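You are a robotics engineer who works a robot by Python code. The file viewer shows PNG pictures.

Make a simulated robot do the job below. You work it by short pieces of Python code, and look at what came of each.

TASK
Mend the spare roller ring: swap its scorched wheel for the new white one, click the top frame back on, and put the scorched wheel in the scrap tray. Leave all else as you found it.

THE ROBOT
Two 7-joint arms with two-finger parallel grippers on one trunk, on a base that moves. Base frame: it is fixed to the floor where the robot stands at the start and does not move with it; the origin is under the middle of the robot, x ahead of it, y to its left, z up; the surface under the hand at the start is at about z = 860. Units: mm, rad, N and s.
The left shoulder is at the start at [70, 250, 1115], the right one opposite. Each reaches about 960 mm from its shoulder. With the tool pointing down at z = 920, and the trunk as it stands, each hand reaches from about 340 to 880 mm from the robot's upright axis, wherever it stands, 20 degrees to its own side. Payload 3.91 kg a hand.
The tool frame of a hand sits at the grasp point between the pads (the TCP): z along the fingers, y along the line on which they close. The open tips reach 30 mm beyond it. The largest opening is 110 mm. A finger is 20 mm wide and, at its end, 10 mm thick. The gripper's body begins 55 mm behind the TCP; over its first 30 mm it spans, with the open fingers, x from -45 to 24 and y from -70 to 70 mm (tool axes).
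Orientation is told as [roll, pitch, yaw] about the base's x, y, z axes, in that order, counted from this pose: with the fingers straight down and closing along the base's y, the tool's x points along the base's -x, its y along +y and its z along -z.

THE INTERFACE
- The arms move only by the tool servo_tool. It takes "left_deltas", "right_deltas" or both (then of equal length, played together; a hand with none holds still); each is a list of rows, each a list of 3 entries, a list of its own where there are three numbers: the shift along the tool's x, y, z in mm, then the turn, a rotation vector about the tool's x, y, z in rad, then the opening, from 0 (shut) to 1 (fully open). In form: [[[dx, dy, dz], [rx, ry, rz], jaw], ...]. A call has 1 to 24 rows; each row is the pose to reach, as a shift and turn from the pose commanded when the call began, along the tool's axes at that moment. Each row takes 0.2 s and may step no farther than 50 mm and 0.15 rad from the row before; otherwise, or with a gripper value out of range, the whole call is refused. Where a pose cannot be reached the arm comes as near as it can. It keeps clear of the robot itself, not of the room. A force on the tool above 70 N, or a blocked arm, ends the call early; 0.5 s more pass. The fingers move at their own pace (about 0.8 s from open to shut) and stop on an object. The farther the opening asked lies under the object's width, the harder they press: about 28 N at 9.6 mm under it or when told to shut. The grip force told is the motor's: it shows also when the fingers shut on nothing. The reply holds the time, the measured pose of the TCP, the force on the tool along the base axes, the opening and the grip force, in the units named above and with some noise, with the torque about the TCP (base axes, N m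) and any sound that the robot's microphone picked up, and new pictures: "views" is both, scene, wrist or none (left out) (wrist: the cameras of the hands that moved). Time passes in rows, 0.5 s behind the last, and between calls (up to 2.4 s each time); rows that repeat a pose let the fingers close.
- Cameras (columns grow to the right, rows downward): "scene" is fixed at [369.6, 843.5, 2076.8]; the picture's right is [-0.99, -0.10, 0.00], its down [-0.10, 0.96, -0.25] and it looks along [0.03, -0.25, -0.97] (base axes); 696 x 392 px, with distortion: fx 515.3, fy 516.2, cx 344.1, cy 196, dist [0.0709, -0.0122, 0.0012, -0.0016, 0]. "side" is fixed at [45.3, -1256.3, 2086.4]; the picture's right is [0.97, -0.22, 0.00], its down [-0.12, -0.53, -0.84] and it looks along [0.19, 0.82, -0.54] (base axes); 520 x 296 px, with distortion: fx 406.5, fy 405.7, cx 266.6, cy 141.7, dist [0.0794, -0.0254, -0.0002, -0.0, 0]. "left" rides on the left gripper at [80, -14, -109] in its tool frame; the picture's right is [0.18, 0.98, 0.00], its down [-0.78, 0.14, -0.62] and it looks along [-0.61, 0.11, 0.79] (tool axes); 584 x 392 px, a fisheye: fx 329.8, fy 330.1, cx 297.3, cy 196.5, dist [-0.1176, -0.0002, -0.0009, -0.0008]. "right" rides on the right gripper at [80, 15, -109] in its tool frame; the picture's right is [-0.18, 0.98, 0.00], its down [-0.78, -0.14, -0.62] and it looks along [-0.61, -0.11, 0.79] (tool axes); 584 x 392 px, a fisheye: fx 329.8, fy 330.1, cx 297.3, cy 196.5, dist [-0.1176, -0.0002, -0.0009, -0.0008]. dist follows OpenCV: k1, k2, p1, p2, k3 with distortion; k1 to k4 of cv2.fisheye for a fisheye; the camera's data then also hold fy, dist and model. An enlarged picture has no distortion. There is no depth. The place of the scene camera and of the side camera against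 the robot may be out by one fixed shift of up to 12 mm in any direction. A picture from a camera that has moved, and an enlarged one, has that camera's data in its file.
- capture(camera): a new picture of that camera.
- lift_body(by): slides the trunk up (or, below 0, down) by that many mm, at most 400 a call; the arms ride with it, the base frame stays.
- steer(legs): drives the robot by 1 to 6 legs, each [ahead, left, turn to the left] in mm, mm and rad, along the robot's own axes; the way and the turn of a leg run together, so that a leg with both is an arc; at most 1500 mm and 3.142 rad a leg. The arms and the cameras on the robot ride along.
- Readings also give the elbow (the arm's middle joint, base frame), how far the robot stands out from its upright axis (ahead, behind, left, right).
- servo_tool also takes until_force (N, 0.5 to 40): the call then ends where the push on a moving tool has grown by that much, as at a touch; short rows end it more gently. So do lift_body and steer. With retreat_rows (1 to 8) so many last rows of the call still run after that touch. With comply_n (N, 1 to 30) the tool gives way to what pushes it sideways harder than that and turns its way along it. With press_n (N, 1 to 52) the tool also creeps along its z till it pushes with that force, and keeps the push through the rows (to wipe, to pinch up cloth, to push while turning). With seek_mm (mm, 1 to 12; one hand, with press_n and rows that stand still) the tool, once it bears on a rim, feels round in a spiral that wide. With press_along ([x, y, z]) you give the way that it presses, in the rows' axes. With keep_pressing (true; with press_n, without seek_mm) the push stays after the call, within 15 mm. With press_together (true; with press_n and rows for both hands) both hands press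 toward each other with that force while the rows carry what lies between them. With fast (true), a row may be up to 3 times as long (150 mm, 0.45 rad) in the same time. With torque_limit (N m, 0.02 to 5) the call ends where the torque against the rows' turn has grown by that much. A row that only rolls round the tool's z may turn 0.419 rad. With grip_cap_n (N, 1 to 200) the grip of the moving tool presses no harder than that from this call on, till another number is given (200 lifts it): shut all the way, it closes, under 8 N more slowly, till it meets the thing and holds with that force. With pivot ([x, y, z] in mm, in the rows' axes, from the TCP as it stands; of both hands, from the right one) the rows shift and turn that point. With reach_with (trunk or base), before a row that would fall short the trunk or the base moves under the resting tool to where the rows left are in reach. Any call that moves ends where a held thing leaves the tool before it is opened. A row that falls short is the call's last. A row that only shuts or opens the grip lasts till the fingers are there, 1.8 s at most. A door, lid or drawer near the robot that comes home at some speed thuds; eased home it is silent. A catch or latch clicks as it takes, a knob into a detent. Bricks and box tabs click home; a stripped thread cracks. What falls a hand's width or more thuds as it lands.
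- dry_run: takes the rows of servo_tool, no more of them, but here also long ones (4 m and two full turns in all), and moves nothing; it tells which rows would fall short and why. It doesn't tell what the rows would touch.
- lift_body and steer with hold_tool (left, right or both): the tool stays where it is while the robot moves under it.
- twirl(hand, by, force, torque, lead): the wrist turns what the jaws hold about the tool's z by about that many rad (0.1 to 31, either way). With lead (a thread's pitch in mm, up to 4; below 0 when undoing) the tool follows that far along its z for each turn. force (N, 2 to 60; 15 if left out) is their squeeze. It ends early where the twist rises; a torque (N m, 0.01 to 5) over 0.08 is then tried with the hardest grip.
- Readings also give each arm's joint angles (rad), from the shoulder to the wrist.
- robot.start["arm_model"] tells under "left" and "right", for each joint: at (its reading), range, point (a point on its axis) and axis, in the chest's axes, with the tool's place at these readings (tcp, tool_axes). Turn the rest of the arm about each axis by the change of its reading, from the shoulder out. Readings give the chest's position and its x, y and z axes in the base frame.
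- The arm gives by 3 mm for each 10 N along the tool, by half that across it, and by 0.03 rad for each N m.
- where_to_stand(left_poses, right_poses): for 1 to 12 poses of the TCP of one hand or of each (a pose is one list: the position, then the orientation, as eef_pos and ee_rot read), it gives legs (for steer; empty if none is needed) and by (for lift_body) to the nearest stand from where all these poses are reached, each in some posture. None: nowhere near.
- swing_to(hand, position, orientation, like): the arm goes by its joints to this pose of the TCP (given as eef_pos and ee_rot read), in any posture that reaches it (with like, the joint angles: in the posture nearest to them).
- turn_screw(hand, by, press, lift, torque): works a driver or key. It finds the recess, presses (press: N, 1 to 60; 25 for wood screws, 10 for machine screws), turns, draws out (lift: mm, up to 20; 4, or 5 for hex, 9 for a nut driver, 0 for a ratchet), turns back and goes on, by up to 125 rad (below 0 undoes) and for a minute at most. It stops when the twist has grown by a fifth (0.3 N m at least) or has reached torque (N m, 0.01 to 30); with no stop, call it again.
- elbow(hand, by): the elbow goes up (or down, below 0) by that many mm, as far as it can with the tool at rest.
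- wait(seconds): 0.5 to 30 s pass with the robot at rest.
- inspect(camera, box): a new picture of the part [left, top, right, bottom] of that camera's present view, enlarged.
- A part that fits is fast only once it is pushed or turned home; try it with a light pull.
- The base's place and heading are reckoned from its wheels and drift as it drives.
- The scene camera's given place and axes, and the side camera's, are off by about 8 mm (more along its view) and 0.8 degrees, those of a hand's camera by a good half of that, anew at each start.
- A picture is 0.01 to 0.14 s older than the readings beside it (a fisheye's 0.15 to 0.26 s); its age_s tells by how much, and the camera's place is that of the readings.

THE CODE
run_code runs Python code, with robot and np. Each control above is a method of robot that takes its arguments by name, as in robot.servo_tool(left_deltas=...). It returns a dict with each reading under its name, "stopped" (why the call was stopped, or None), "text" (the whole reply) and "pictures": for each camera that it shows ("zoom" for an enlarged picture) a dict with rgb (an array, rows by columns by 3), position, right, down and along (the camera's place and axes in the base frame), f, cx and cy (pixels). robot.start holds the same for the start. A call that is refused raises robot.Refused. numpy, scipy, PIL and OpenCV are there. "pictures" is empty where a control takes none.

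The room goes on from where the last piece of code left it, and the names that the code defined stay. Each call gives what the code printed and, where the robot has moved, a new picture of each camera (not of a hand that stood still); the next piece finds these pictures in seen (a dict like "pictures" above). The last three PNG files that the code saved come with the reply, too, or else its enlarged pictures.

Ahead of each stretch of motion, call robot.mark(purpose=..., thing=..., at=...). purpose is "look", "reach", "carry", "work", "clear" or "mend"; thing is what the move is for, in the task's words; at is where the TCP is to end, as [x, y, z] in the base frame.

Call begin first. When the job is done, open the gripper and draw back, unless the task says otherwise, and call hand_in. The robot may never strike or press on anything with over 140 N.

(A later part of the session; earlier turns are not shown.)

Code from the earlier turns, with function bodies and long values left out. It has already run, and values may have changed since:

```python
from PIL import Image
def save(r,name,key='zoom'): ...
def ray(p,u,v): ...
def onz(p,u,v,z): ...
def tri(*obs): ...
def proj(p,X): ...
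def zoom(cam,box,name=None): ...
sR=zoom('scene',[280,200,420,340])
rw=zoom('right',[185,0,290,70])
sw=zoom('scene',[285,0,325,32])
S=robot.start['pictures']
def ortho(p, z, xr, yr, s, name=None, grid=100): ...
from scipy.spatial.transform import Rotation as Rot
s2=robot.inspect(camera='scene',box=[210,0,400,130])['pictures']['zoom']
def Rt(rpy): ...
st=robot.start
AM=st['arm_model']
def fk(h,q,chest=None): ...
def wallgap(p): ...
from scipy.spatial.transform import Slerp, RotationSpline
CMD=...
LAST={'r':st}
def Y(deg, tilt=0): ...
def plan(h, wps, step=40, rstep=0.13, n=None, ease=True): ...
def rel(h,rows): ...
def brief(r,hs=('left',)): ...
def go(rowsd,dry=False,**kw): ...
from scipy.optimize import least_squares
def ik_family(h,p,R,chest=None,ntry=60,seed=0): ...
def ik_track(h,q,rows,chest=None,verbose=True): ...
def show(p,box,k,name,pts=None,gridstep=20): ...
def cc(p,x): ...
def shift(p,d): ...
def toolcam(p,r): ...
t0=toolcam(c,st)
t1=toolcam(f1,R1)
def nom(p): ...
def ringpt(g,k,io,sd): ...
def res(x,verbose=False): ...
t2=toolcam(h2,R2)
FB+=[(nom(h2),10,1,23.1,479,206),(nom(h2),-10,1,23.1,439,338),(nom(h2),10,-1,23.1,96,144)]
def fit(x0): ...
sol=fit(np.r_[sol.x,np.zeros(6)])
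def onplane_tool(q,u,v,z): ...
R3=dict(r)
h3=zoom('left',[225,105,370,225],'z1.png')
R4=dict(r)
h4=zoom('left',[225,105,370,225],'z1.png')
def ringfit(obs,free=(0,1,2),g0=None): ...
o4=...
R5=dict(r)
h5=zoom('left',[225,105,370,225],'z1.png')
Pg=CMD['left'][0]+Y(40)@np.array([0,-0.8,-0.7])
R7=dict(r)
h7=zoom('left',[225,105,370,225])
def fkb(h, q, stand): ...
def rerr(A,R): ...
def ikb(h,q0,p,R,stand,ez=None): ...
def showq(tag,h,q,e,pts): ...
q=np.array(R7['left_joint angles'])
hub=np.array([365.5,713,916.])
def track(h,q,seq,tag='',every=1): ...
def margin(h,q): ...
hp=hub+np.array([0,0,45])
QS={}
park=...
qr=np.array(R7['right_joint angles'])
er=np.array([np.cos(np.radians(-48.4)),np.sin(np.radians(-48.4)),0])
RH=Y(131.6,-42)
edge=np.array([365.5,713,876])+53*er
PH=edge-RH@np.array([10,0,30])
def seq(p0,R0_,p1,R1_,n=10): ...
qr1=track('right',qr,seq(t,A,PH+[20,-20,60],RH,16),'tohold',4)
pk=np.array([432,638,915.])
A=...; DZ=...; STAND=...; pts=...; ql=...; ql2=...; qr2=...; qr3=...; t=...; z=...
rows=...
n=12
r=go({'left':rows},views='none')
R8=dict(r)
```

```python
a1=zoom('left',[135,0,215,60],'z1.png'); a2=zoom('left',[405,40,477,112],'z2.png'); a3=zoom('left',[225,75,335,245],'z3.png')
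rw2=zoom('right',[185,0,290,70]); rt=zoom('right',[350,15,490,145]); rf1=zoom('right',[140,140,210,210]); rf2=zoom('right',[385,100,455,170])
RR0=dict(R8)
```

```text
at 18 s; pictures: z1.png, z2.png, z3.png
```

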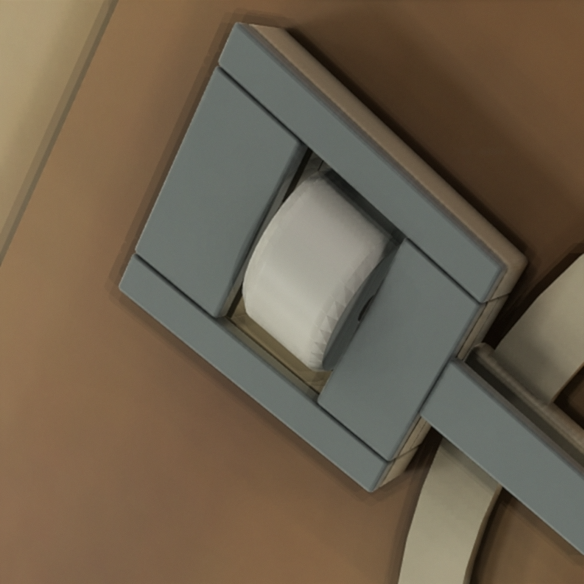

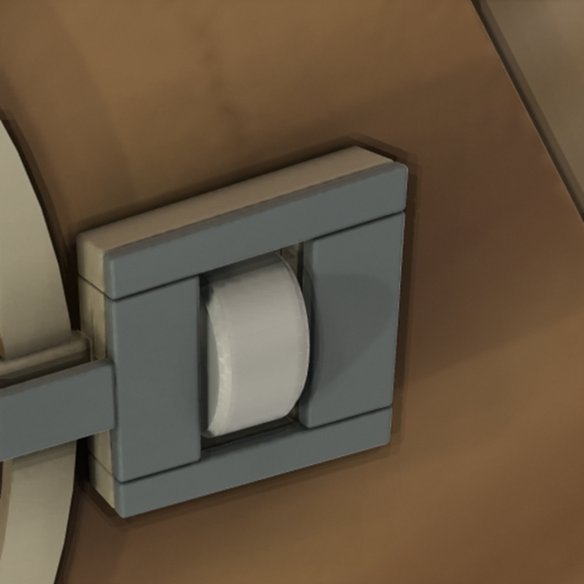

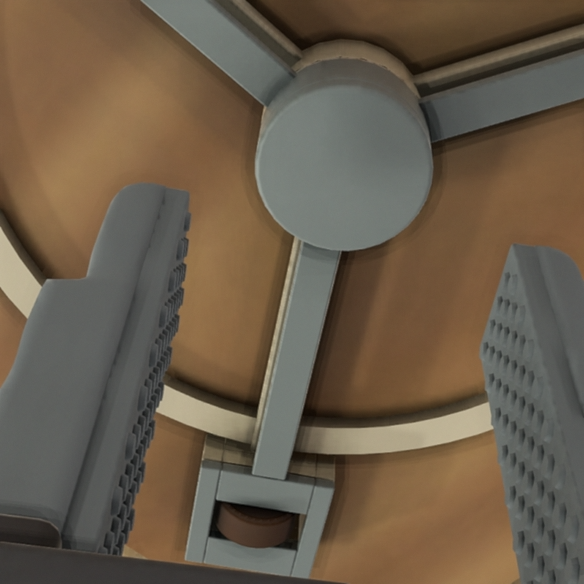

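```python
o8=[(a1,2,1,-1,236,22),(a1,2,0,-1,508,265),(a1,2,0,1,371,492),(a1,2,1,1,119,286),(a2,1,0,1,108,254),(a2,1,1,1,408,165),(a2,1,1,-1,389,443),(a2,1,0,-1,123,518),(a3,0,0,-1,201,463),(a3,0,0,1,334,484),(a3,0,1,-1,185,560)]
G8=ringfit(o8,(0,1,2,3))
OB2=[(3,)+o for o in o4]+[(4,)+o for o in o8]
FB+=[(nom(a3),10,1,23.1,511,244),(nom(a3),-10,1,23.1,481,350),(nom(a3),10,-1,23.1,189,192)]
def res2(x):
    R=list(res(x[:-3])); cx=x[:6]; g=x[6:15].copy(); g[:3]+=x[-3:]; vs=x[16:-3].reshape(-1,6)
    for v,p,k,io,sd,u,w in OB2:
        q=cc(shift(p,vs[v]),cx); R+=list((proj(q,ringpt(g,k,io,sd))-(u,w))/max(1.0,p['f']/800))
    R+=[x[-3]/0.7,x[-2]/0.7,(x[9]-885.0)/0.7]
    return np.array(R)
x0=np.r_[sol.x,np.zeros(12),0,0,0.03]
sol2=least_squares(res2,x0,x_scale=np.r_[1,1,1,.002,.002,.002,1,1,.01,1,1,1,1,1,1,1,np.tile([1,1,1,.002,.002,.002],5),1,1,.01],loss='soft_l1',f_scale=2)
print(sol2.x[:16],sol2.x[-3:],sol2.cost); print(sol2.x[16:-3].reshape(-1,6)); print(sol2.fun.round(1))
CX=sol2.x[:6]; G=sol2.x[6:15].copy(); G[:3]+=sol2.x[-3:]; print(G,np.degrees(G[2]))
```

```text
centre [366.99  711.461] deg -51.08 z 882.5 rms 1.18
[  1.29    1.263  -0.035  -0.003   0.002   0.004 365.643 712.084  -0.875 884.483  83.908  31.807  15.894 895.119  15.947   0.813] [1.627 0.393 0.006] 102.66420425365389
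[[-0.044 -0.097 -0.067  0.    -0.    -0.   ]
 [ 0.896  0.204 -0.449  0.    -0.    -0.   ]
 [ 0.106  0.175  1.012  0.     0.     0.   ]
 [-0.584  0.155 -0.368  0.     0.001 -0.024]
 [-0.26  -0.463  0.452 -0.001  0.     0.022]]
[  0.7  -0.3  -2.    1.5   0.3  -0.5   1.1  -0.   -0.2  -0.6   0.1  -0.6   0.1  -0.   -0.9   0.2  -0.6  -0.   -0.1   0.4  -0.3   0.1  -0.7  -0.2   0.5   0.8
  -0.8   0.9   0.6  -0.9  -1.4   0.8   0.1   0.1   0.1  -1.   -1.4   0.2  -0.    0.9   1.3  -0.2   1.   -1.4  -0.4  -1.   -1.7   1.6   0.6  -0.5   1.    0.4
   0.2   0.7   0.1  -0.2   0.2  -0.2  -0.3   0.2   0.1  -0.5  -0.7   0.6  -0.4  -1.4   3.4   0.2   0.6   0.8  -0.3   0.3  -0.2  -0.9  -0.2  -0.3  -0.3   0.6
  -0.1  -0.3  -0.4   0.8   0.2  -0.   -0.1   0.   -0.1  -0.1   0.3  -0.1   0.3  -0.7   0.3  -0.    0.5  -0.5  -0.8   0.9   0.4  -0.4   0.5   0.5  -0.   -0.7
   0.5   0.9   1.2  -0.1  -0.2  -0.1   1.5   0.3  -0.7   0.2   0.3   1.7  -1.    0.3  -0.6  -0.4  -0.8   0.8   0.   -0.1  -0.    0.2  -0.2  -0.3   0.1   0.1
   0.2   0.    0.5 -15.7  -0.9   0.   14.8  -1.   -1.   -0.2  -0.7   0.8  -1.1   0.1   0.9   0.5   0.4   0.7   0.7  -0.6   0.2   0.6  -0.8  -3.4   1.3   0.2
  -0.3   0.4   0.6   0.5   1.3  -0.1  -1.3   0.4  -1.2  -1.1  -0.7   0.2   1.2   0.5   2.3  -0.1  -1.2   2.3   0.6  -0.7]
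[367.27  712.477  -0.869 884.483  83.908  31.807  15.894 895.119  15.947] -49.81312049998251
at 18 s; pictures: none, as the robot has not moved
```

```python
def res2(x):
    R=list(res(x[:-6])); cx=x[:6]; vs=x[16:-6].reshape(-1,6)
    for v,p,k,io,sd,u,w in OB2:
        g=x[6:15].copy(); g[:3]+=x[-6:-3] if v==3 else x[-3:]
        q=cc(shift(p,vs[v]),cx); R+=list((proj(q,ringpt(g,k,io,sd))-(u,w))/max(1.0,p['f']/800))
    R+=[x[-3]/0.8,x[-2]/0.8,x[-6]/0.5,x[-5]/0.5,(x[9]-885.0)/0.7]
    return np.array(R)
x0=np.r_[sol.x,np.zeros(12),0,0,0.03,0,0,-0.02]
sol2=least_squares(res2,x0,x_scale=np.r_[1,1,1,.002,.002,.002,1,1,.01,1,1,1,1,1,1,1,np.tile([1,1,1,.002,.002,.002],5),1,1,.01,1,1,.01],loss='soft_l1',f_scale=2)
print(sol2.x[:16],sol2.x[-6:],sol2.cost); print(sol2.x[16:-6].reshape(-1,6))
CX=sol2.x[:6]; G=sol2.x[6:15].copy(); G[:3]+=sol2.x[-3:]; print(G,np.degrees(G[2]))
robot.mark(purpose='reach',thing='roller ring',at=[366,713,962])
r=robot.lift_body(by=350,hold_tool='left'); LAST['r']=r; brief(r,('left','right'))
```

```text
[  1.263   1.237  -0.513  -0.004   0.002   0.004 365.461 712.036  -0.875 884.845  83.888  31.798  15.896 895.49   15.947   0.898] [ 0.344  0.464  0.03   0.538 -0.11  -0.018] 46.25498856951817
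[[-0.056 -0.089 -0.117 -0.    -0.    -0.   ]
 [ 0.89   0.336 -0.519  0.    -0.    -0.   ]
 [ 0.097  0.319  0.966  0.     0.     0.   ]
 [-0.508 -0.702 -0.442 -0.001  0.    -0.   ]
 [-0.295  0.062  0.387 -0.    -0.    -0.   ]]
[365.999 711.926  -0.893 884.845  83.888  31.798  15.896 895.49   15.947] -51.15240267882216
left pos [366.5, 712.4, 961.0] rot [-0.005, -0.002, -0.846] F [0.4, -0.1, -0.1] T [-0.03, -0.01, -0.01] w 46.3 grip 0.1
  q [1.059, 1.489, -1.88, 1.375, 1.724, -0.761, -1.019] elbow [113.5, 643.8, 1420.9] wallgap 206
right pos [591.3, 98.1, 1364.4] rot [-0.003, 0.001, 0.001] F [-0.3, 0.3, 0.0] T [0.01, -0.01, 0.02] w 109.9 grip 0.0
  q [1.426, -0.03, -1.07, 1.335, 1.285, -2.018, 1.262] elbow [464.6, -219.0, 1399.5] wallgap 1136
  t 23.4 stopped None chest [4.6, 4.2, 1449.8] []
at 23 s; pictures: scene, right, side
```

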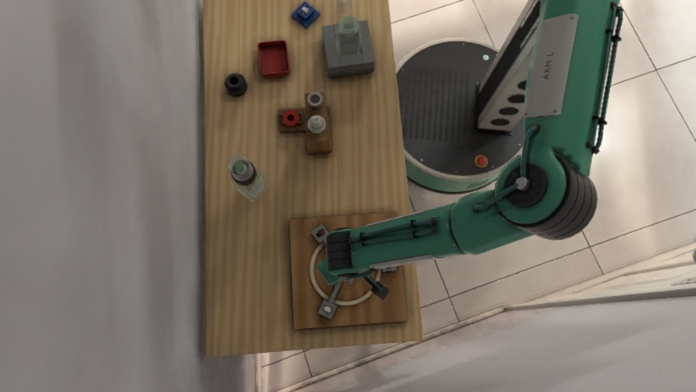

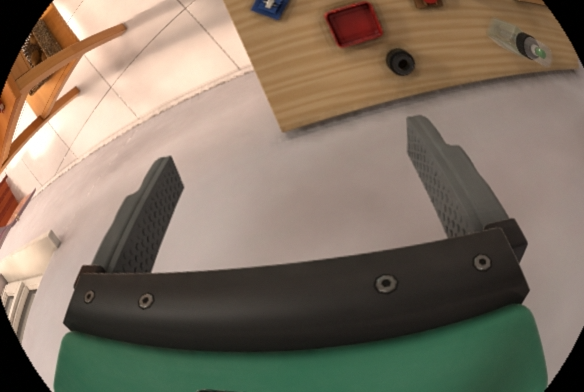

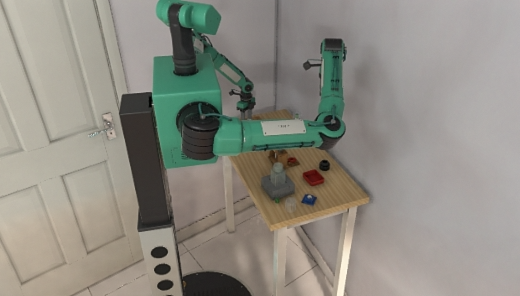

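```python
rw3=zoom('right',[240,0,300,40]); rt3=zoom('right',[315,0,395,60]); RR1=dict(r)
r=robot.elbow(hand='left',by=-305); LAST['r']=r; brief(r,('left',))
```

```text
left pos [366.6, 712.1, 961.1] rot [-0.002, 0.002, -0.844] F [-0.2, -0.4, 0.7] T [0.0, 0.0, 0.02] w 46.3 grip 0.0
  q [-0.302, 0.988, 0.234, 1.372, 1.04, -1.361, -1.145] elbow [26.2, 586.8, 1238.0] wallgap 220
  t 27.0 stopped None chest [4.3, 4.0, 1452.5] ['left hand out of reach, approached as far as the arm can: row 1']
at 27 s; pictures: scene, side, 086_zoom.png, 087_zoom.png
```

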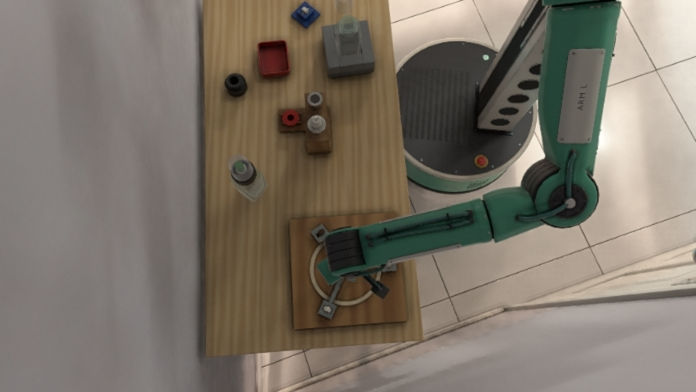

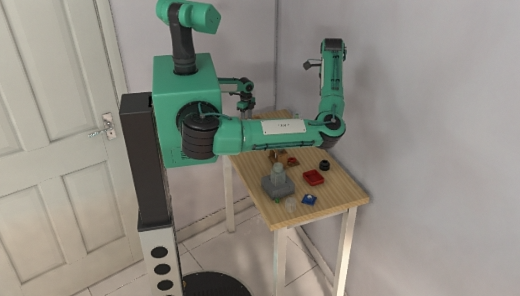

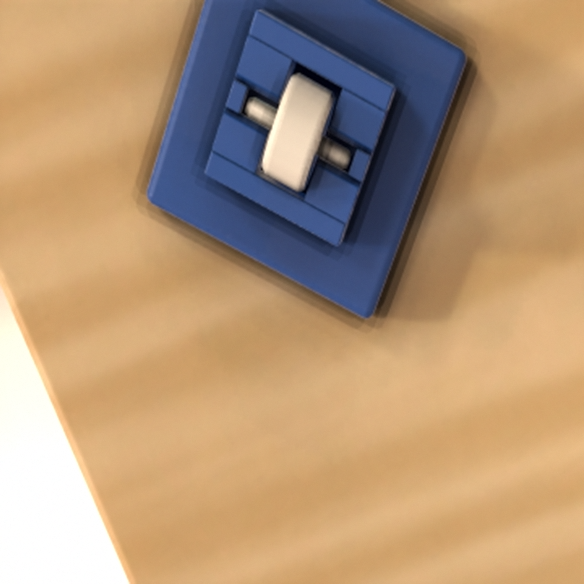

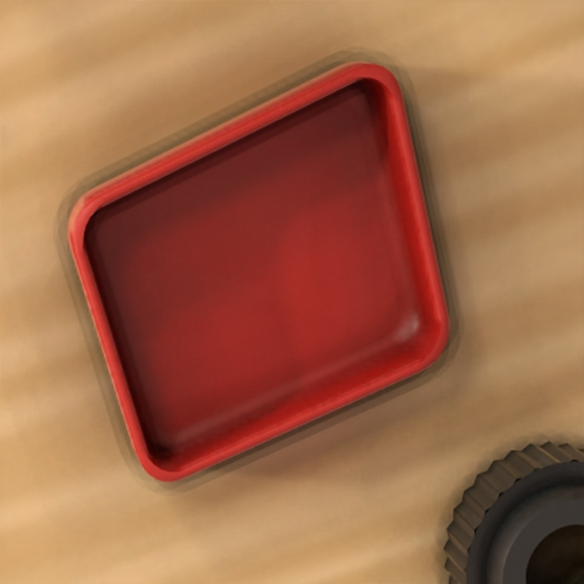

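```python
r=robot.elbow(hand='left',by=-118); LAST['r']=r; brief(r,('left',))
side2=zoom('side',[200,150,380,296],'z1.png')
for nm,uv in (('leg FR',(279,296)),('leg FL',(230,232)),('leg BR',(343,296))): print(nm,onz(S['side'],*uv,0).round(0))
print('FR top',onz(S['side'],281,232,830).round(0),'corner',onz(S['side'],274,226,860).round(0))
STAND=np.array([45,265,np.radians(24),338])
ql3=track('left',np.array(r['left_joint angles']),[(np.array(r['left_eef_pos']),Y(-48.4),np.r_[STAND[:3]*u,338]) for u in np.linspace(0,1,16)],'steer',3)
```

```text
left pos [366.9, 712.6, 961.3] rot [-0.002, 0.0, -0.844] F [-0.5, -0.2, 0.0] T [0.04, 0.0, -0.04] w 46.3 grip 0.0
  q [-0.028, 0.572, 0.653, 1.37, 0.469, -1.702, -1.504] elbow [76.9, 477.9, 1122.7] wallgap 340
  t 28.5 stopped None chest [4.6, 3.5, 1452.7] []
leg FR [462. 240.   0.]
leg FL [255. 818.   0.]
leg BR [831. 158.   0.]
FR top [382. -56. 830.] corner [354. -44. 860.]
steer[367. 713. 961.] [-0.01  0.58  0.64  1.35  0.46 -1.69 -1.51] err 0.0 elb [  81.  479. 1124.] gap 341 marg (0.31, 6)
steer[367. 713. 961.] [ 0.02  0.48  0.52  1.5   0.41 -1.75 -1.43] err 0.0 elb [  64.  504. 1103.] gap 311 marg (0.26, 6)
steer[367. 713. 961.] [ 0.04  0.39  0.38  1.61  0.35 -1.8  -1.36] err 0.0 elb [  52.  528. 1087.] gap 285 marg (0.21, 6)
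steer[367. 713. 961.] [ 0.06  0.3   0.25  1.7   0.28 -1.83 -1.3 ] err 0.0 elb [  44.  549. 1074.] gap 262 marg (0.17, 6)
steer[367. 713. 961.] [ 0.07  0.21  0.11  1.77  0.21 -1.86 -1.24] err 0.0 elb [  37.  569. 1065.] gap 241 marg (0.15, 6)
steer[367. 713. 961.] [ 0.07  0.12 -0.04  1.81  0.13 -1.88 -1.2 ] err 0.0 elb [  31.  586. 1058.] gap 223 marg (0.13, 6)
at 28 s; pictures: scene, side, z1.png
```

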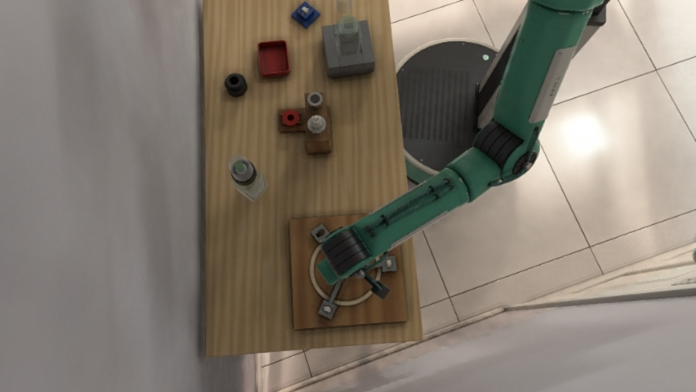

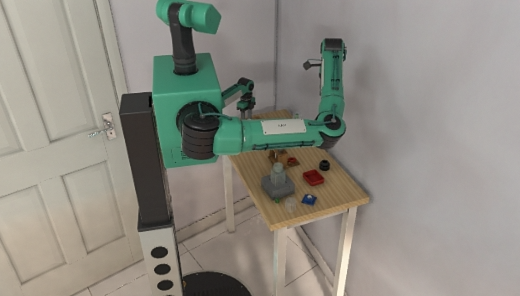

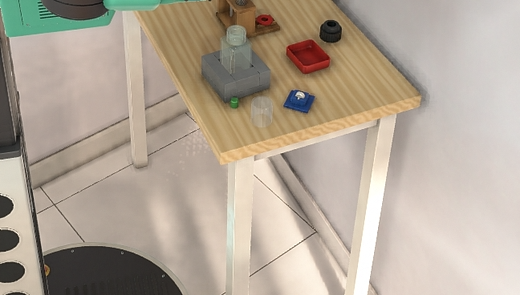

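```python
r=robot.steer(legs=[[51,126,0.21]],hold_tool='left'); LAST['r']=r; brief(r,('left','right')); print(r['robot x, y, heading'])
```

```text
left pos [364.2, 712.0, 961.7] rot [0.0, 0.002, -0.844] F [-0.3, -0.4, -1.1] T [0.02, -0.01, 0.0] w 46.3 grip 0.1
  q [0.005, 0.354, 0.337, 1.709, 0.34, -1.82, -1.33] elbow [42.5, 531.7, 1080.5] wallgap 277
right pos [594.5, 348.4, 1365.4] rot [-0.002, 0.003, 0.212] F [-0.2, -0.5, -0.7] T [0.0, -0.02, -0.02] w 109.9 grip 0.0
  q [1.429, -0.028, -1.08, 1.335, 1.292, -2.009, 1.265] elbow [541.0, 8.8, 1407.2] wallgap 962
  t 31.9 stopped None chest [41.8, 132.2, 1453.2] []
[36.1, 131.4, 0.209]
at 32 s; pictures: scene, right, side
```

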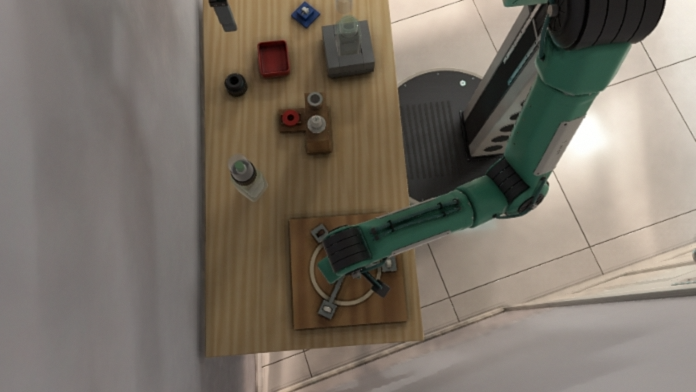

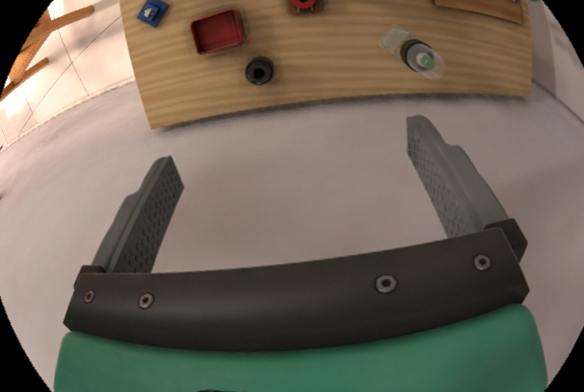

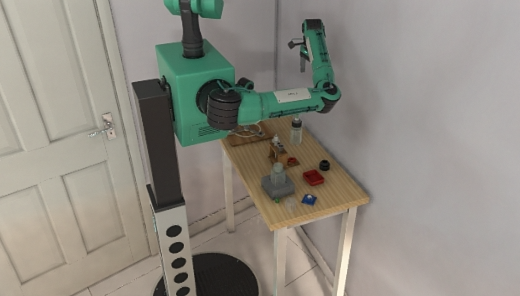

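```python
r=robot.steer(legs=[[51,126,0.21]],hold_tool='left'); LAST['r']=r; brief(r,('left','right')); print(r['robot x, y, heading'])
R9=dict(r)
b1=zoom('left',[135,0,215,60],'z1.png'); b2=zoom('left',[405,40,477,112],'z2.png'); b3=zoom('left',[225,75,335,245],'z3.png')
```

```text
left pos [365.6, 714.6, 961.3] rot [-0.005, 0.005, -0.842] F [-0.3, 0.9, -0.7] T [-0.01, 0.0, -0.01] w 46.3 grip 0.0
  q [0.059, 0.14, -0.051, 1.834, 0.145, -1.887, -1.178] elbow [21.7, 589.4, 1060.0] wallgap 216
right pos [544.5, 598.7, 1364.1] rot [-0.003, 0.001, 0.423] F [0.4, 0.0, -1.1] T [0.0, 0.02, -0.03] w 109.9 grip 0.0
  q [1.429, -0.03, -1.08, 1.333, 1.292, -2.009, 1.265] elbow [561.2, 256.7, 1406.5] wallgap 746
  t 35.1 stopped None chest [51.7, 270.5, 1452.9] []
[46.2, 263.0, 0.426]
at 35 s; pictures: scene, right, side, z1.png, z2.png, z3.png
```

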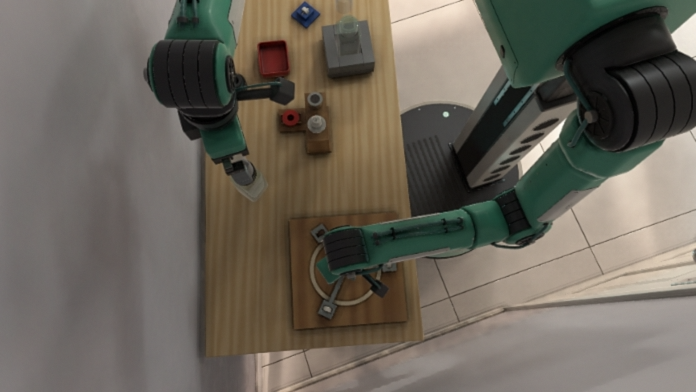

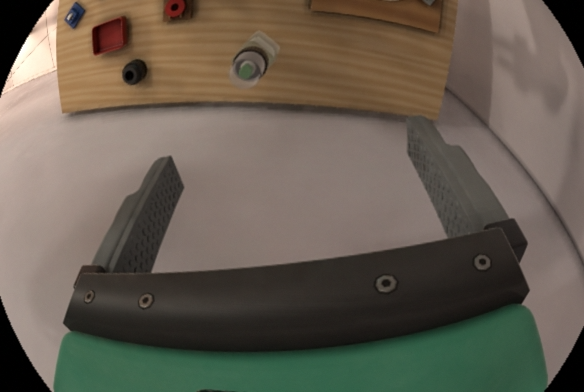

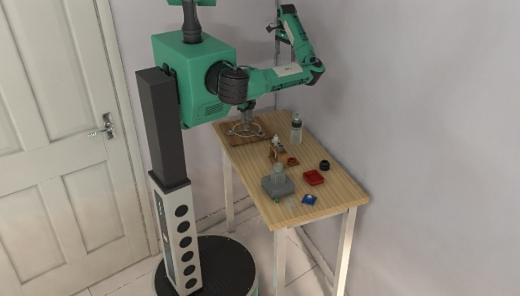

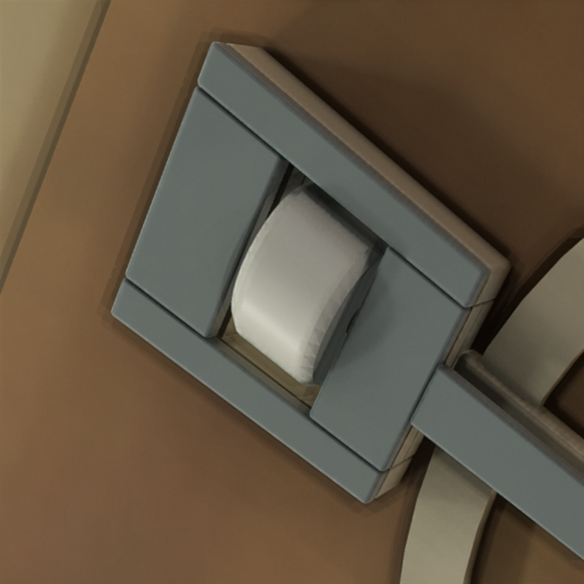

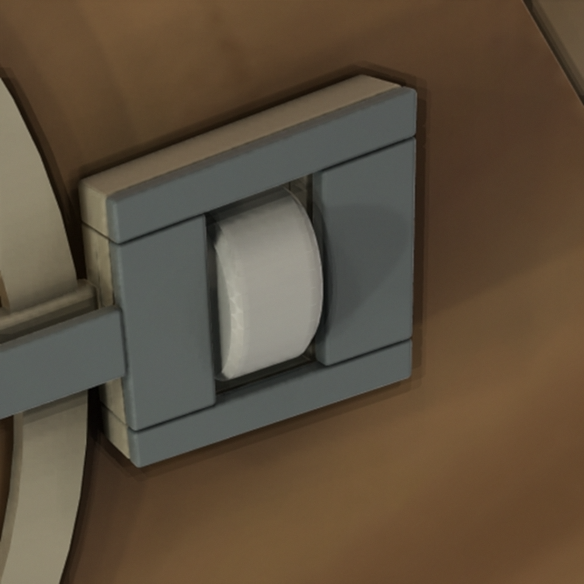

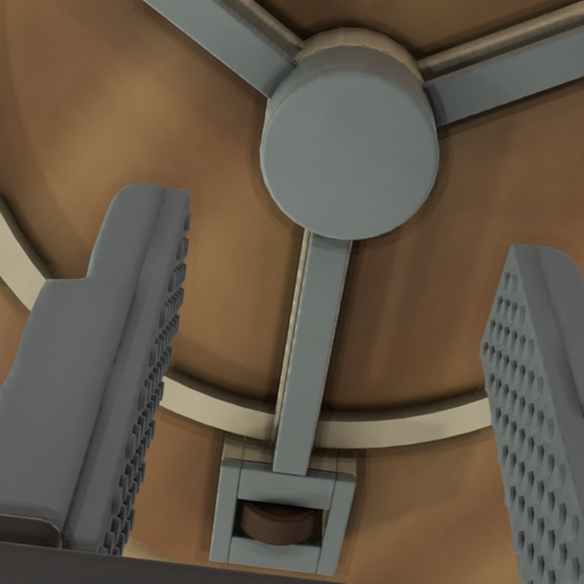

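```python
o9=[(b1,2,1,-1,213,41),(b1,2,0,-1,490,268),(b1,2,0,1,366,503),(b1,2,1,1,111,313),(b2,1,0,1,110,198),(b2,1,1,1,417,89),(b2,1,1,-1,410,377),(b2,1,0,-1,138,468),(b3,0,0,-1,222,461),(b3,0,0,1,355,477),(b3,0,1,-1,209,561)]
G9=ringfit(o9,(0,1,2,3))
V9=robot.capture(camera='left')['pictures']['left']
for z in (874,877,880):
    print(z,[round(float(np.hypot(*(onz(cc(p,CX),u,v,z)[:2]-G9[:2]))),1) for p,u,v in ((b1,403,560),(b1,478,560),(b2,0,110),(b2,50,170),(b3,400,447),(b3,400,422))])
sc9=zoom('scene',[280,200,420,340],'z1.png')
sd9=zoom('side',[222,105,272,145],'z2.png')
print('scene ring pockets', onz(sc9,268,95,885), onz(sR,268,89,885))
```

```text
centre [362.739 716.55 ] deg -47.84 z 884.5 rms 1.27
874 [82.4, 73.1, 80.5, 82.7, 84.4, 76.7]
877 [81.7, 72.5, 80.1, 82.1, 81.9, 74.4]
880 [80.9, 71.9, 79.6, 81.5, 79.5, 72.1]
scene ring pockets [443.481 638.029 885.   ] [444.15  632.879 885.   ]
at 35 s; pictures: z1.png, z2.png
```

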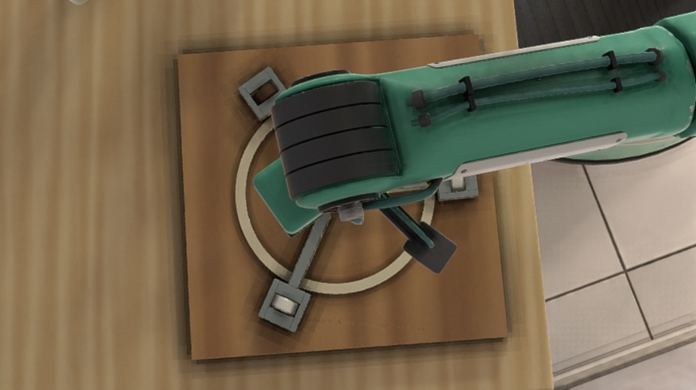

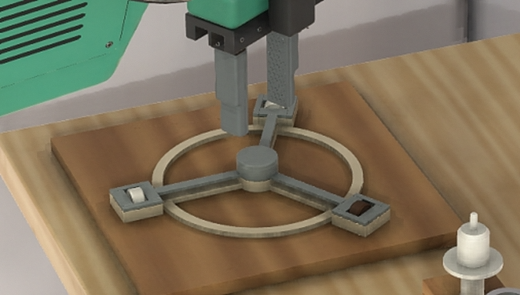

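```python
print('wheel',tri((rw,285,275),(rw3,297,132)))
for nm,u1,u2 in (('c1',(208,96),(257,10)),('c2',(435,206),(393,87)),('c3',(360,432),(338,246)),('c4',(153,333),(206,172))):
    print(nm,tri((rw,)+u1,(rw3,)+u2))
Image.fromarray(np.hstack([rf1['rgb'],rf2['rgb']]).astype(np.uint8)).save('z1.png')
sc=zoom('scene',[215,75,365,205],'z2.png'); sd=zoom('side',[255,108,335,215],'z3.png')
print(V9['age_s'],b1['age_s'],a1['age_s'])
```

```text
wheel (array([528.4,  59.3, 893.2]), [0.2, 0.2])
c1 (array([506.5,  56. , 893.8]), [0.3, 0.3])
c2 (array([524.9,  80.9, 879.2]), [0.3, 0.3])
c3 (array([550.7,  63.3, 890.9]), [0.3, 0.3])
c4 (array([531.9,  37.9, 894. ]), [0.2, 0.2])
0.19 0.19 0.19
at 35 s; pictures: z1.png, z2.png, z3.png
```

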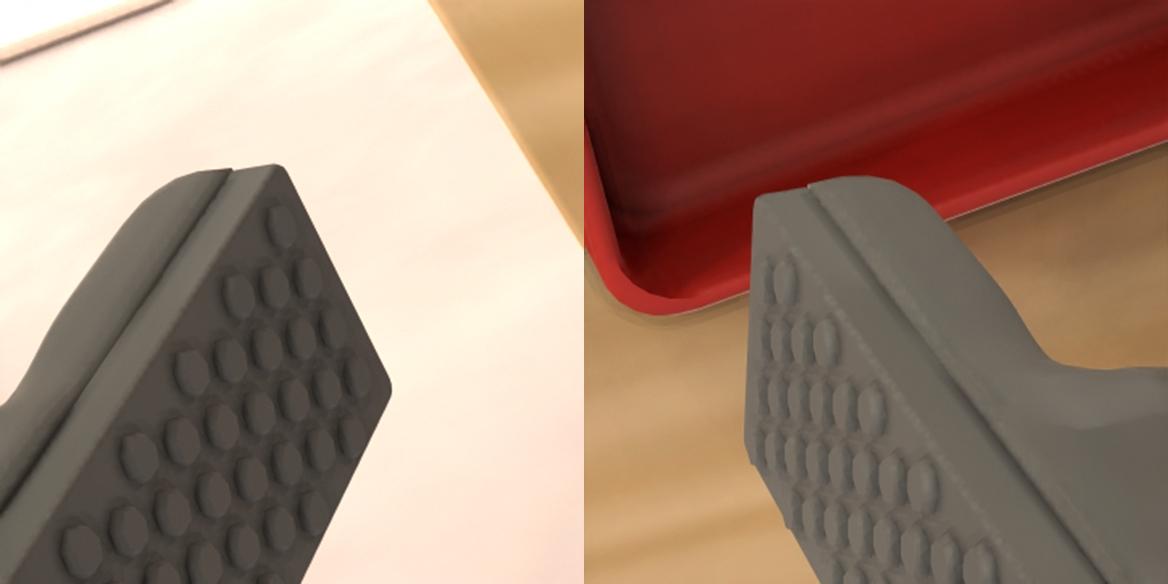

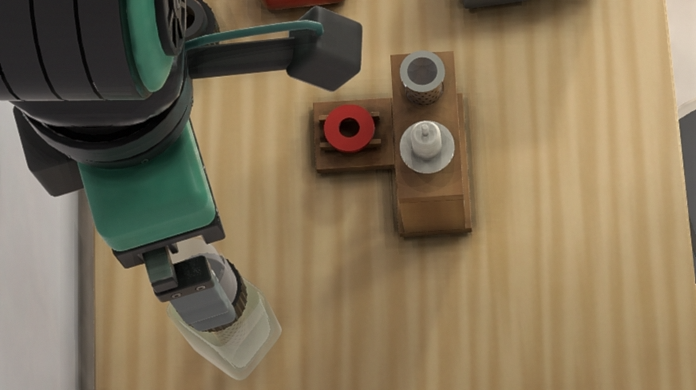

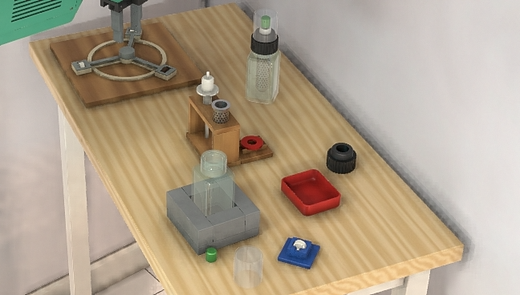

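```python
print('raw: hub',tri((sR,336,190),(sd,127,50)),'wheel',tri((sw,349,118),(sd,300,243)))
print('white top',tri((sc,425,128),(sd,207,72)),'tall top',tri((S['scene'],238,166),(sd,265,10)))
print('bottle',tri((s2,479,72),(sd,213,158)),'cup',onz(sd,249,253,925),onz(sd,247,280,866))
for o in ((sd,312,183),): print('tray',tri(o,(s2,251,168)))
print('tray by right',tri((rt,0,0),(rt3,0,0)) if False else '', onz(rt3,258,270,885), [onz(rt3,u,v,885).round(0) for u,v in ((70,212),(395,60),(452,360),(150,487))])
CMD['left']=[np.array(R9['left_eef_pos'],float)+[0,0,0],Y(-48.3),0.42]
CMD['right']=[np.array(R9['right_eef_pos'],float),Rt([0,0,0.424]),1.0]
th=G9[2]; er=np.array([np.cos(th),np.sin(th),0]); et=np.array([-er[1],er[0],0]); ctr=np.array([G9[0],G9[1],0])
RH=Y(np.degrees(th)+180,-40); edge=ctr+52*er+[0,0,877.5]; PH=edge-RH@np.array([10,0,30]); print(PH)
STAND=np.array([47.9,265.5,0.428,338])
rowsR=plan('right',[(PH+20*er+[0,0,150],Y(105,-28),1.0),(PH+4*er+[0,0,22],RH,1.0)])
print(len(rowsR))
qq=track('right',np.array(R9['right_joint angles']),[(p,R,STAND) for p,R,j in rowsR],'',3)
go({'right':rowsR},dry=True)
```

```text
raw: hub (array([378.7, 713.6, 909.1]), [0.2, 0.2]) wheel (array([546.5,  64.2, 898.5]), [3.4, 3.4])
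white top (array([ 473.7,  409.1, 1026.3]), [2.0, 2.0]) tall top (array([ 618.9,  545.4, 1062.8]), [0.0, 0.0])
bottle (array([ 424.9,  167.9, 1014.3]), [2.9, 2.9]) cup [446.434  29.114 925.   ] [445.979  32.226 866.   ]
tray (array([611.9, 205.9, 903.5]), [1.6, 1.6])
tray by right  [590.277 199.07  885.   ] [array([568., 149., 885.]), array([549., 237., 885.]), array([622., 252., 885.]), array([640., 164., 885.])]
[405.441 669.387 906.909]
19
[ 537.  601. 1354.] [ 1.41 -0.03 -1.1   1.35  1.27 -1.97  1.22] err 0.0 elb [ 562.  258. 1398.] gap 745 marg (0.03, 6)
[ 496.  617. 1289.] [ 1.31 -0.01 -1.18  1.5   1.19 -1.8   1.01] err 0.0 elb [ 558.  248. 1355.] gap 753 marg (0.21, 6)
[ 463.  631. 1220.] [ 1.2   0.02 -1.28  1.58  1.09 -1.59  0.75] err 0.0 elb [ 551.  235. 1315.] gap 762 marg (0.41, 6)
[ 438.  642. 1147.] [ 1.11  0.04 -1.39  1.58  1.01 -1.36  0.45] err 0.0 elb [ 541.  220. 1277.] gap 771 marg (0.44, 2)
[ 421.  653. 1071.] [ 1.02  0.05 -1.48  1.51  0.99 -1.11  0.08] err 0.0 elb [ 526.  208. 1245.] gap 775 marg (0.46, 2)
[411. 662. 990.] [ 0.91  0.03 -1.5   1.29  1.21 -0.89 -0.5 ] err 0.0 elb [ 500.  205. 1208.] gap 767 marg (0.44, 2)
[408. 666. 929.] [ 0.81 -0.04 -1.44  1.02  1.45 -0.88 -1.06] err 0.0 elb [ 464.  222. 1180.] gap 737 marg (0.36, 2)
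every row is in reach
at 35 s; pictures: scene, side
```

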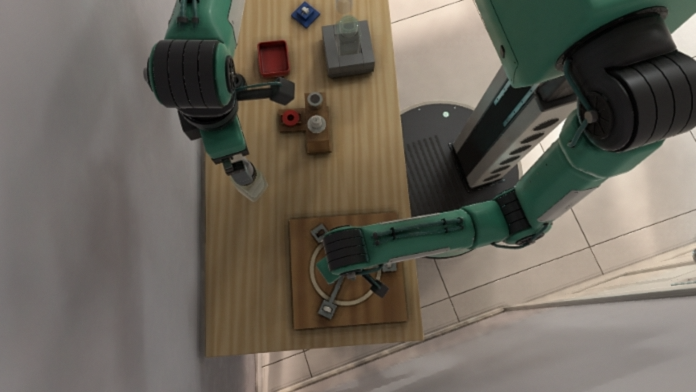

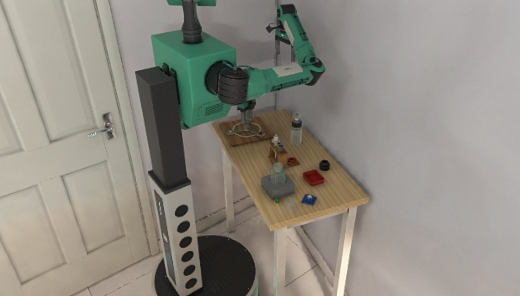

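```python
from scipy.spatial import cKDTree
def boxpts(lo,hi,s=7):
    ax=[np.linspace(l,h_,max(2,int((h_-l)/s)+1)) for l,h_ in zip(lo,hi)]
    P=np.stack(np.meshgrid(*ax),-1).reshape(-1,3); m=np.zeros(len(P),bool)
    for i in range(3): m|=(P[:,i]==ax[i][0])|(P[:,i]==ax[i][-1])
    return P[m]
def cylpts(a_,b_,r_,s=9):
    a_=np.array(a_,float); b_=np.array(b_,float); d=b_-a_; L=np.linalg.norm(d); d/=L
    u=np.cross(d,[0.3,0.5,0.81]); u/=np.linalg.norm(u); v=np.cross(d,u)
    t=np.linspace(0,2*np.pi,max(8,int(2*np.pi*r_/s)),endpoint=False); c_=np.outer(np.cos(t),u)+np.outer(np.sin(t),v)
    return np.vstack([a_+d*l+c_*r_ for l in np.linspace(0,L,max(2,int(L/s)))]+[e+c_*r_*k for e in(a_,b_) for k in(0,0.35,0.7)])
def grip_pts(h,p,R,j):
    w=55*j; sy=-14 if h=='left' else 15
    P=np.vstack([boxpts((-10,w,-55),(10,w+14,30)),boxpts((-10,-w-14,-55),(10,-w,30)),boxpts((-45,-70,-118),(24,70,-55)),cylpts((0,0,-118),(0,0,-190),45),
                 boxpts((66,sy-22,-142),(112,sy+22,-96)),cylpts((30,0,-150),(80,sy,-125),12)])
    return P@R.T+p
def arm_pts(h,q,stand,j):
    t,A,pts=fkb(h,q,stand); w=pts[5]; e=pts[3]; ax=np.cross(e-w,t-w); ax/=np.linalg.norm(ax)
    return np.vstack([grip_pts(h,t,A,j),cylpts(w-ax*52,w+ax*52,52),cylpts(w,e,46),cylpts(e-ax*60,e+ax*60,68,14)])
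OBS={'tall':np.vstack([cylpts((602,547,860),(602,547,1000),38),cylpts((602,547,1000),(602,547,1055),22)]),
     'rack':np.vstack([boxpts((435,325,860),(500,445,965)),cylpts((456,411,965),(456,411,1020),22),cylpts((470,352,965),(470,352,995),20)]),
     'bottle':np.vstack([cylpts((406,168,920),(406,168,1012),32),boxpts((345,100,860),(470,230,925))]),
     'cup':cylpts((427,32,860),(427,32,925),26),'cap':cylpts((675,285,860),(675,285,905),30)}
OT={k:cKDTree(v) for k,v in OBS.items()}
def check(h,q,rows,other=None,every=2):
    ot=dict(OT)
    if other is not None: ot['other']=cKDTree(other)
    best={k:(999,0) for k in ot}
    for i,(p,R,j) in enumerate(rows):
        q,e,pts=ikb(h,q,p,R,STAND); P=arm_pts(h,q,STAND,j)
        for k,T in ot.items():
            d=T.query(P,distance_upper_bound=200)[0].min()
            if d<best[k][0]: best[k]=(round(float(d)),i)
    print(h,'clearances',best,'end q',q.round(2),'elbow',pts[3].round(0),'err',round(e,1)); return q
qL=np.array(R9['left_joint angles']); qR=np.array(R9['right_joint angles'])
hubP=np.array([G9[0],G9[1],917.5]); yawL=np.degrees(th)
qL2,_,_=ikb('left',qL,hubP,Y(yawL),STAND)
Lhi=arm_pts('left',qL,STAND,0.42); Llo=arm_pts('left',qL2,STAND,0.42)
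rowsR=plan('right',[(PH+75*er+[0,0,200],Y(112,-30),1.0),(PH+40*er+[0,0,85],RH,1.0),(PH+6*er+[0,0,16],RH,1.0)]); print(len(rowsR))
q_=check('right',qR,rowsR,Llo); check('right',q_,[(PH,RH,1.0)],Llo)
go({'right':rowsR},dry=True)
```

```text
21
right clearances {'tall': (23, 18), 'rack': (41, 20), 'bottle': (74, 20), 'cup': (999, 0), 'cap': (999, 0), 'other': (26, 20)} end q [ 0.77 -0.05 -1.37  1.01  1.39 -0.91 -1.09] elbow [ 452.  220. 1169.] err 0.0
right clearances {'tall': (26, 0), 'rack': (31, 0), 'bottle': (70, 0), 'cup': (999, 0), 'cap': (999, 0), 'other': (20, 0)} end q [ 0.75 -0.08 -1.37  0.94  1.4  -0.89 -1.14] elbow [ 442.  229. 1166.] err 0.0
every row is in reach
at 35 s; pictures: scene, side
```

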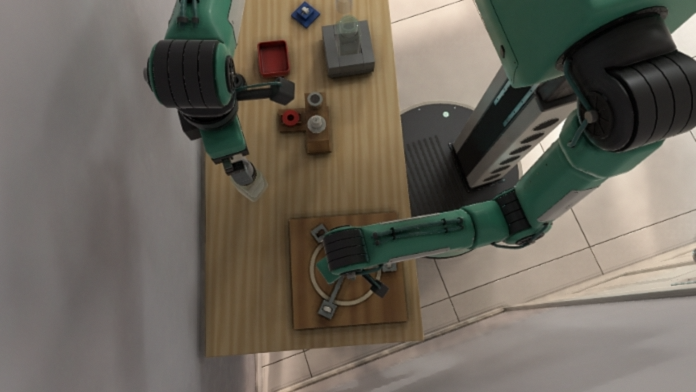

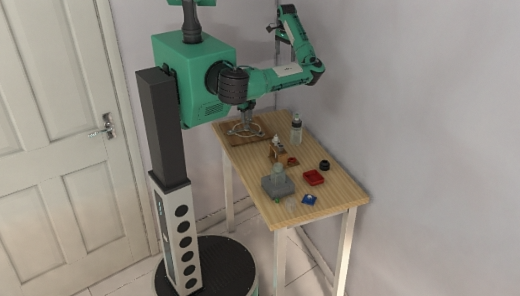

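```python
robot.mark(purpose='reach',thing='roller ring',at=PH.round().tolist())
rowsR=plan('right',[(PH+70*er+[0,0,200],Y(112,-30),1.0),(PH+28*er+[0,0,65],RH,1.0)])
rowsR.append(rowsR[-1])
n=len(rowsR)
rl=plan('left',[(hubP+[0,0,1.5],Y(yawL),0.42)],n=8); rowsL=rl+[rl[-1]]*(n-8)
r=go({'left':rowsL,'right':rowsR},views='none'); R10=dict(r)
V10=robot.capture(camera='right')['pictures']['right']
Image.fromarray(np.asarray(V10['rgb']).astype(np.uint8)).resize((1168,784),Image.LANCZOS).save('z1.png')
zoom('scene',[200,90,420,330],'z2.png'); zoom('side',[215,70,335,175],'z3.png');
```

```text
left pos [360.6, 716.2, 918.9] rot [-0.005, 0.006, -0.832] F [0.3, 0.1, 0.0] T [-0.02, 0.02, 0.02] w 46.3 grip 0.1
  q [0.033, 0.141, -0.052, 1.745, 0.143, -1.773, -1.18] elbow [14.5, 587.5, 1055.1] wallgap 214
right pos [426.1, 644.2, 974.5] rot [0.003, -0.694, 2.302] F [1.0, -0.5, 0.2] T [0.0, 0.03, 0.01] w 109.9 grip 0.0
  q [0.88, 0.063, -1.454, 1.218, 1.449, -0.913, -0.942] elbow [498.6, 189.6, 1199.2] wallgap 780
  t 40.1 stopped None chest [50.6, 269.0, 1452.3] ["left joints allow a turn about the tool's z of: [2.443, -1.222]", "right joints allow a turn about the tool's z of: [4.014, -1.92]"]
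at 40 s; pictures: scene, right, left, side, z1.png, z2.png, z3.png
```

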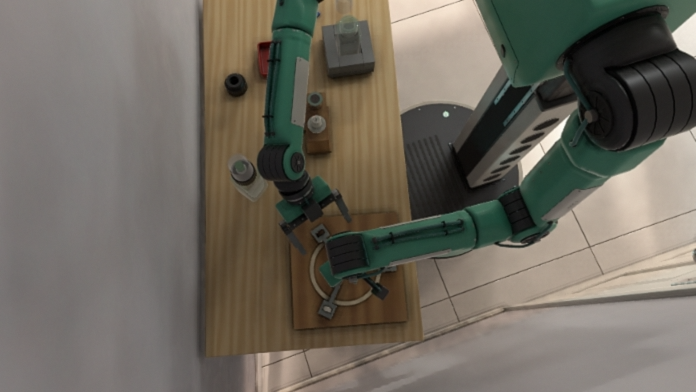

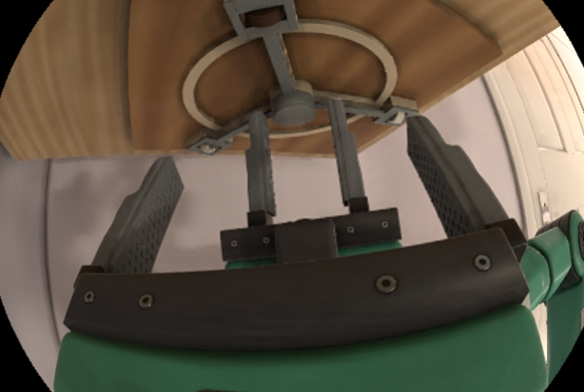

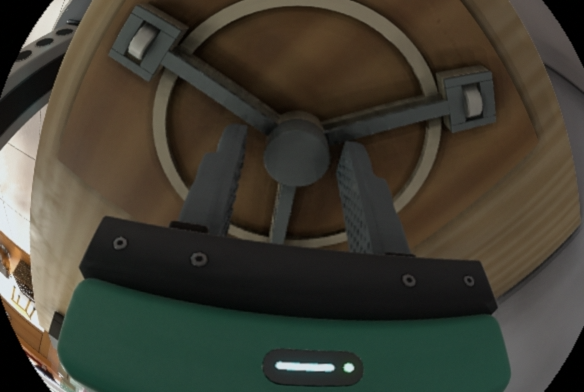

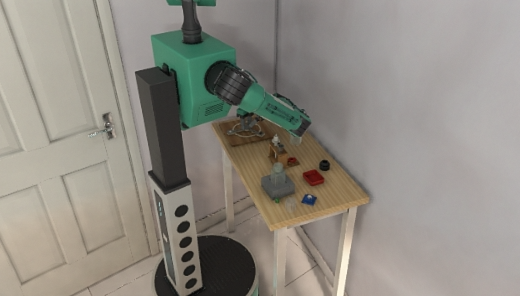

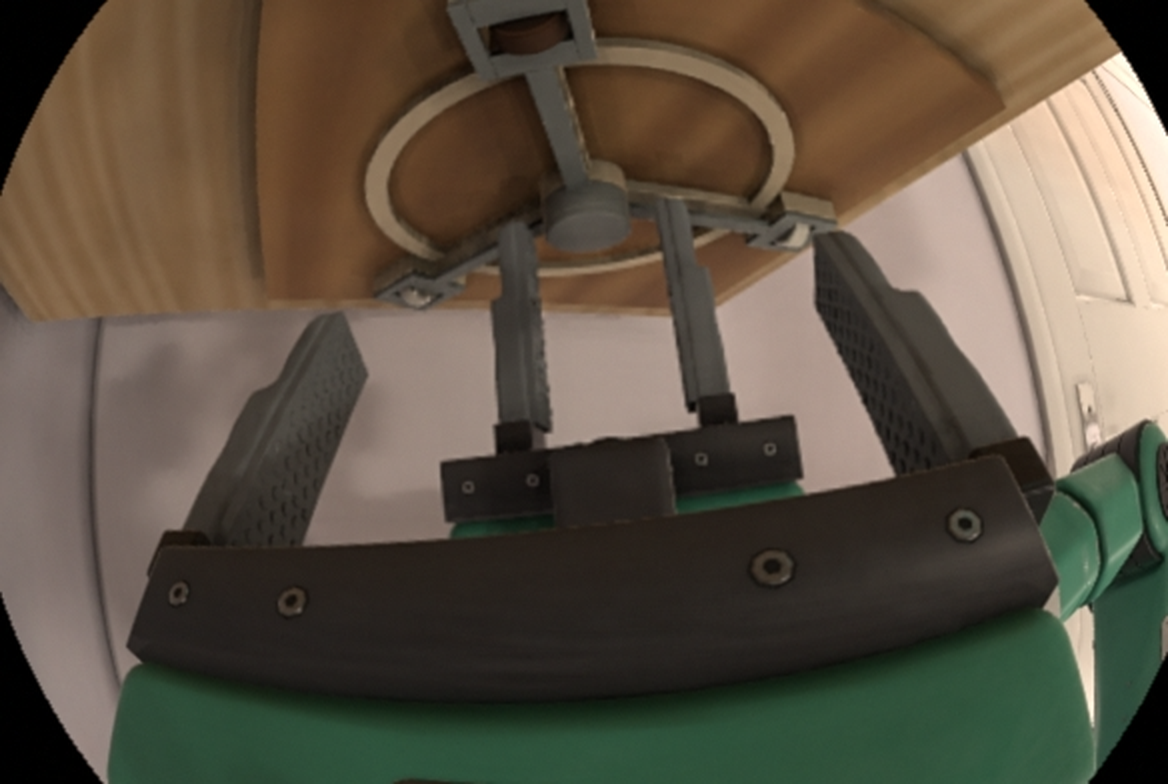

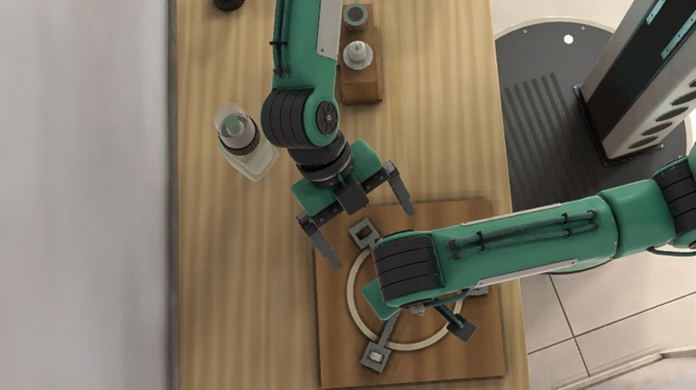

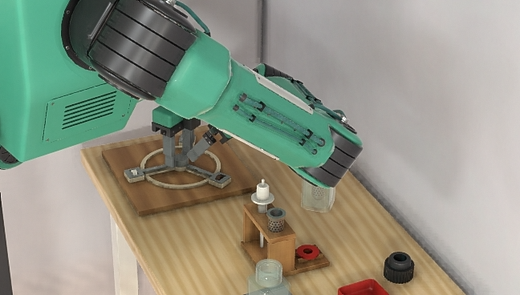

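```python
c1=zoom('right',[215,0,310,60],'z1.png'); c2=zoom('right',[175,15,425,160],'z2.png')
h10=zoom('left',[225,105,370,225],'z3.png')
d1=zoom('left',[103,0,193,88]); d2=zoom('left',[428,58,506,140])
def toolcam(p,r,h='left'):
    Rl=Rt(r[h+'_ee_rot']); q=dict(p); q['position']=Rl.T@(p['position']-np.array(r[h+'_eef_pos']))
    for k in('right','down','along'): q[k]=Rl.T@p[k]
    return q
TR=[toolcam(S['right'],st,'right'),toolcam(rw2,RR0,'right'),toolcam(rw3,RR1,'right'),toolcam(c1,R10,'right')]
TL=[t0,t1,t2,toolcam(h3,R3),toolcam(h4,R4),toolcam(h5,R5),toolcam(h7,R7),toolcam(a1,R8),toolcam(b1,R9),toolcam(h10,R10)]
for t in TR+TL: print(t['position'],t['along'],t['right'])
```

```text
[  81.486   14.072 -109.414] [-0.605 -0.11   0.788] [-0.178  0.984 -0.   ]
[  81.395   14.172 -109.433] [-0.605 -0.11   0.788] [-0.178  0.984  0.001]
[  81.096   13.851 -110.061] [-0.604 -0.11   0.789] [-0.179  0.984 -0.001]
[  78.881   16.484 -108.907] [-0.605 -0.109  0.788] [-0.177  0.984 -0.   ]
[  81.424  -14.419 -109.419] [-0.606  0.109  0.788] [0.177 0.984 0.   ]
[  80.395  -14.832 -108.215] [-0.605  0.109  0.788] [0.179 0.984 0.001]
[  80.177  -15.309 -109.405] [-0.605  0.111  0.788] [ 0.177  0.984 -0.002]
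[  80.727  -14.133 -111.098] [-0.606  0.108  0.788] [ 0.176  0.984 -0.   ]
[  78.62   -16.148 -108.808] [-0.605  0.108  0.789] [ 0.174  0.985 -0.002]
[  79.65   -15.829 -108.517] [-0.604  0.109  0.789] [0.178 0.984 0.001]
[  80.214  -13.324 -109.707] [-0.606  0.108  0.788] [0.178 0.984 0.001]
[  79.345  -14.949 -108.277] [-0.607  0.109  0.787] [ 0.176  0.984 -0.001]
[  81.06   -15.803 -109.218] [-0.606  0.11   0.788] [0.18  0.984 0.001]
[  79.317  -15.472 -109.75 ] [-0.606  0.108  0.788] [0.177 0.984 0.002]
at 40 s; pictures: z1.png, z2.png, z3.png
```

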